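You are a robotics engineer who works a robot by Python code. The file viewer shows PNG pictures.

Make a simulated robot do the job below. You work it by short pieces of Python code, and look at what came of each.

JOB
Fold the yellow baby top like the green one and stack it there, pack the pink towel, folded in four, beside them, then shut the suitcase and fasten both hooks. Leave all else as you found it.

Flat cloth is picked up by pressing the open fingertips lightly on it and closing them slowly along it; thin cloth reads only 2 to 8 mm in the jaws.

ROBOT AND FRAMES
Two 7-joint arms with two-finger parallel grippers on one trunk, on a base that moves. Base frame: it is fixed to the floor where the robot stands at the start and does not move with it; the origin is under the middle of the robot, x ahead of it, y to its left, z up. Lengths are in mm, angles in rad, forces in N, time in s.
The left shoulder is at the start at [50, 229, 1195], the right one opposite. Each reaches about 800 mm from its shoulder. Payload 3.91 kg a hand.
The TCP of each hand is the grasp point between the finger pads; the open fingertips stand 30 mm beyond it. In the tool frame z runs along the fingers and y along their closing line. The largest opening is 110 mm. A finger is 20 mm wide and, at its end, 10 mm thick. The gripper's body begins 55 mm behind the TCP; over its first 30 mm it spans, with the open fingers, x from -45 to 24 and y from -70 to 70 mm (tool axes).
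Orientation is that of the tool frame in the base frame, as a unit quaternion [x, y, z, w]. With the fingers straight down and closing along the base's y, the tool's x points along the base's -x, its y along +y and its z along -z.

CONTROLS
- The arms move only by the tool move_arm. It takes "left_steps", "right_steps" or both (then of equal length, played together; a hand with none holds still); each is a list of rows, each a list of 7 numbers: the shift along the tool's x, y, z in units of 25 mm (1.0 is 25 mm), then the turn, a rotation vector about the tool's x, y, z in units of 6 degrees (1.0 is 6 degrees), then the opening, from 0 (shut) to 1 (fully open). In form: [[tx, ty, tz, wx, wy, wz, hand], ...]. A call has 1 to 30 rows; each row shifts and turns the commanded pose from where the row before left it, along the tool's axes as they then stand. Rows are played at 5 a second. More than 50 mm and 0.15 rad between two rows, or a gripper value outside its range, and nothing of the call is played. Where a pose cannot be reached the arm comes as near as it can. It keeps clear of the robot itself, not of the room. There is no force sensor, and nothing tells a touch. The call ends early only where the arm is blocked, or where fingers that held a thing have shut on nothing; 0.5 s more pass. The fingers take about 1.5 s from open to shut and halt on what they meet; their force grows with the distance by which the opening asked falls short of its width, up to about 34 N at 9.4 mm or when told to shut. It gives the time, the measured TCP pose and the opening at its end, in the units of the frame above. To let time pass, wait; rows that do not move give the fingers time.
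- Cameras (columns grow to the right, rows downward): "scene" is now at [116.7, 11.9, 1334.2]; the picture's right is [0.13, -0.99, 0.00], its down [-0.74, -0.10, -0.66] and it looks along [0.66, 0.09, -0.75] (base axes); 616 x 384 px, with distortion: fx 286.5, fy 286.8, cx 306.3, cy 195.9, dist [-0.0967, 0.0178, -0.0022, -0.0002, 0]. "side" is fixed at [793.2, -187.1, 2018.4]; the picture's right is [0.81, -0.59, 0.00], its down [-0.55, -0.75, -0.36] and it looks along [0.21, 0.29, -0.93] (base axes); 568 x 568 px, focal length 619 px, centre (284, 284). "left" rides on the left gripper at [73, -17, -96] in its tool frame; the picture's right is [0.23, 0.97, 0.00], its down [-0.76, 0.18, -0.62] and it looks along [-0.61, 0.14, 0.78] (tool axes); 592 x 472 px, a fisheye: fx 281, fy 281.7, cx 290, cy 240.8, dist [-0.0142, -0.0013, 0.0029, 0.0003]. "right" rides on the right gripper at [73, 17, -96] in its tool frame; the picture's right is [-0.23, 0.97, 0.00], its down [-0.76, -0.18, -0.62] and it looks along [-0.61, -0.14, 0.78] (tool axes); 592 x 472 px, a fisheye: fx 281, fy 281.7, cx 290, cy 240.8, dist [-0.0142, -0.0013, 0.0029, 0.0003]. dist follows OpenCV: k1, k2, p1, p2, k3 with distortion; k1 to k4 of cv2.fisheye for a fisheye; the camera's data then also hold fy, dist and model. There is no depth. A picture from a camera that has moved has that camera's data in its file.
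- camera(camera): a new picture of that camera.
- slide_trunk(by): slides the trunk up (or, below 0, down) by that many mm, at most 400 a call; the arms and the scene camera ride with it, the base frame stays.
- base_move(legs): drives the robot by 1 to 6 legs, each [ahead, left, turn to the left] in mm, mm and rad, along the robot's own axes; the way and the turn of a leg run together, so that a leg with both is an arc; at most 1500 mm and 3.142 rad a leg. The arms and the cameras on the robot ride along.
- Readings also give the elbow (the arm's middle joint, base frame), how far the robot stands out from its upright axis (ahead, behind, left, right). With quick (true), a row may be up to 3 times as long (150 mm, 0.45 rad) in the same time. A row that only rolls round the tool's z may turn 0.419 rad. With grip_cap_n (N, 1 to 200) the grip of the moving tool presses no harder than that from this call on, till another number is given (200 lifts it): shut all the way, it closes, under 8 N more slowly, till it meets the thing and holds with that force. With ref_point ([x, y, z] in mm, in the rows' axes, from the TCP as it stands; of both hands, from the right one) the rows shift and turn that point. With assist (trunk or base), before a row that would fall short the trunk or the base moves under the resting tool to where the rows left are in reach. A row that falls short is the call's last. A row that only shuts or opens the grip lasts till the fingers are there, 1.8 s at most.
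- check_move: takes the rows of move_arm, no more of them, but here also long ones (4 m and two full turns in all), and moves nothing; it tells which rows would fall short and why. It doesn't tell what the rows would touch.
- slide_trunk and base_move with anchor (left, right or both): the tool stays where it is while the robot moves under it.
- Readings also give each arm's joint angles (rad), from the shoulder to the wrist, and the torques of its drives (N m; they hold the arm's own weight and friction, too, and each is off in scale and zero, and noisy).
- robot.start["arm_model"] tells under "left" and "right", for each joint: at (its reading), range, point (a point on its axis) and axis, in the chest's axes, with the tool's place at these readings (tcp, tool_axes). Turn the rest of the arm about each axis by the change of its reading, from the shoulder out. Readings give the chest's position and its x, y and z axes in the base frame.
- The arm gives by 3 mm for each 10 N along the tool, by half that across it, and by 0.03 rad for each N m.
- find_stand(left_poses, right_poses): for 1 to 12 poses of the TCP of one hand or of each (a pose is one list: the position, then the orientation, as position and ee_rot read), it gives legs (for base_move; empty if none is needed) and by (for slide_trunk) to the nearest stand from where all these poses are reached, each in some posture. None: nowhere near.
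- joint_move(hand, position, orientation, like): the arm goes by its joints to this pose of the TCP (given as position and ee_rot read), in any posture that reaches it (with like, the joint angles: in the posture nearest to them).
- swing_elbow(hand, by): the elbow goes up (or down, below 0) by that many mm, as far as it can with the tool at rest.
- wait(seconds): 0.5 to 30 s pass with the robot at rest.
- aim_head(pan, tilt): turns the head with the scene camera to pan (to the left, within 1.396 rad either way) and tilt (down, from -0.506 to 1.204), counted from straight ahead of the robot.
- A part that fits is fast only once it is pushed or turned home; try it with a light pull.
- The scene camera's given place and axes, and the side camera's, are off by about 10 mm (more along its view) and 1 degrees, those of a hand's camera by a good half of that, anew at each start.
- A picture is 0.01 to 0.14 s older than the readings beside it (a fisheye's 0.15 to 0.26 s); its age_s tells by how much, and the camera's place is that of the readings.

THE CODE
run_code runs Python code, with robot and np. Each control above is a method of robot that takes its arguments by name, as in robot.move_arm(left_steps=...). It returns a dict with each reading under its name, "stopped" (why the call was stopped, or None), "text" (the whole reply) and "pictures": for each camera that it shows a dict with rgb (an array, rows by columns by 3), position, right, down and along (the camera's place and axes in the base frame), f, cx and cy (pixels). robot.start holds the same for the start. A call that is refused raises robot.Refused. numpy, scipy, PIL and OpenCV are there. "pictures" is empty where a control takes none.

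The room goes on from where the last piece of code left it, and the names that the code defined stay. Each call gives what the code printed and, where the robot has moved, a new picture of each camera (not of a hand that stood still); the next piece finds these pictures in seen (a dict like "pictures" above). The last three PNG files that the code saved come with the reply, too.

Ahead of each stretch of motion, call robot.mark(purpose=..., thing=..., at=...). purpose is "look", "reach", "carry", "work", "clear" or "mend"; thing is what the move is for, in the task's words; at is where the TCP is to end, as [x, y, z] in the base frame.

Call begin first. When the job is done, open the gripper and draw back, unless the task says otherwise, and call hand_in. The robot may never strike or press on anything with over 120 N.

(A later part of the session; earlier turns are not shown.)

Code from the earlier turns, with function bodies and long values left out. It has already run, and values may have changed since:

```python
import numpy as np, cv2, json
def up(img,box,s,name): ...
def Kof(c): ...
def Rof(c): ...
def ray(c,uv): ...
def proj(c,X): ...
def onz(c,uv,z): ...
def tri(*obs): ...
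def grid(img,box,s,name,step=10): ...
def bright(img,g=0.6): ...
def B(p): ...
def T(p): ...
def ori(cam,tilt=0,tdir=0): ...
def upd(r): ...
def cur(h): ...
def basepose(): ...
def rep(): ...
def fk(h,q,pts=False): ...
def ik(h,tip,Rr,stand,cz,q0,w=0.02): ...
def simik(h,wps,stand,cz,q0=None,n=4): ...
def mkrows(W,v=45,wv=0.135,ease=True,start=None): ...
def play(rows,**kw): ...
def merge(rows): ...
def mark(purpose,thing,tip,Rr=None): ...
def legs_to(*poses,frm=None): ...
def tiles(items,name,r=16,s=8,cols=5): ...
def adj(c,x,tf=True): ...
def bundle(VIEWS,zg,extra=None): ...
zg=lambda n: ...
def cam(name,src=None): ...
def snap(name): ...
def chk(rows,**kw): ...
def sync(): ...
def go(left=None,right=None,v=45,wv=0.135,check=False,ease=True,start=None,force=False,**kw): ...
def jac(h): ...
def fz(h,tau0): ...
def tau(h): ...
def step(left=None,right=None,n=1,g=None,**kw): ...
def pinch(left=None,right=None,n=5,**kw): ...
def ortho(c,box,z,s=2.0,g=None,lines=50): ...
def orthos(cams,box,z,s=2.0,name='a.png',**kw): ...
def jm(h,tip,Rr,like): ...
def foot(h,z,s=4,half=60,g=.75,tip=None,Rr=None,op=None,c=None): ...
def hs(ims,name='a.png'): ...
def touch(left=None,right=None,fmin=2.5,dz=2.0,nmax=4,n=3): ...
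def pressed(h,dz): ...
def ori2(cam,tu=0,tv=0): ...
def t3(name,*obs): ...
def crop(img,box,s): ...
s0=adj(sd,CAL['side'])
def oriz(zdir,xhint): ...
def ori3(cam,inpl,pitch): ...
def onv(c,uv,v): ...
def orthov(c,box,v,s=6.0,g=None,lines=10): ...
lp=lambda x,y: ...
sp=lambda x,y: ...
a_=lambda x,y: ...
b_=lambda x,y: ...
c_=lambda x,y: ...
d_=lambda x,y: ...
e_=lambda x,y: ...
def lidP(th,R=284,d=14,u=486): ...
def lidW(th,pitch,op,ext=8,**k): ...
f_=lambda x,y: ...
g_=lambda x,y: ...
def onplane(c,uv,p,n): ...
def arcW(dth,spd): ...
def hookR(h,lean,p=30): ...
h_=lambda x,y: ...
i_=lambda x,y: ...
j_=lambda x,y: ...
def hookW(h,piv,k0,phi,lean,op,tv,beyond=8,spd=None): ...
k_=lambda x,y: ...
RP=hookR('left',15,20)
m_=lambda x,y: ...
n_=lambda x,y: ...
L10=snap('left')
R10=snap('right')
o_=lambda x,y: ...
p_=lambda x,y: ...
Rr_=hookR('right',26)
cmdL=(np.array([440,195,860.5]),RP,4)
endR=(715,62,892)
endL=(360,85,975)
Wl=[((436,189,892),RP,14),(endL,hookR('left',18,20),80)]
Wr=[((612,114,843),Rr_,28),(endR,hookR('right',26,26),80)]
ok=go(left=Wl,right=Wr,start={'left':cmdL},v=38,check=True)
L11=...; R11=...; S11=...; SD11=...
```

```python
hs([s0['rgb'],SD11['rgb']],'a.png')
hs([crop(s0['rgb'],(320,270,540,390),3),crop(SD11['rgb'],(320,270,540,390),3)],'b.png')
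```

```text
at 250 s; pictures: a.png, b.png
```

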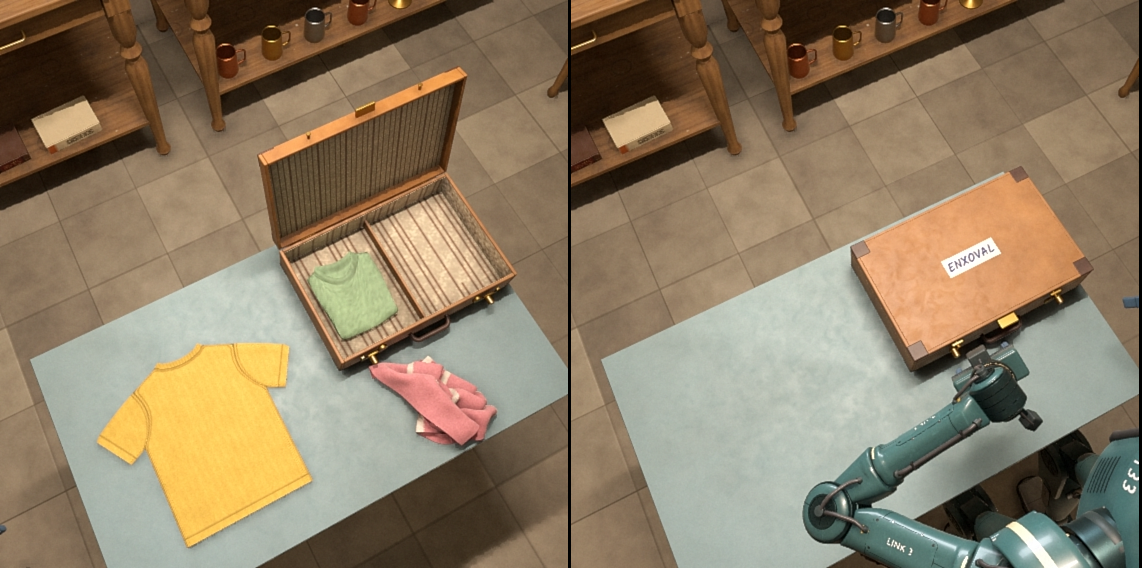

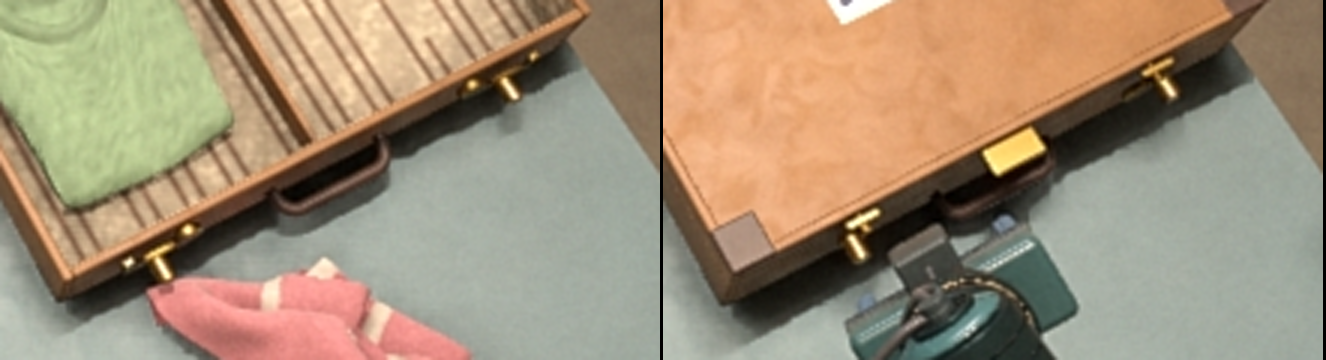

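Request:
hand_in()

```text
Handed in.
```

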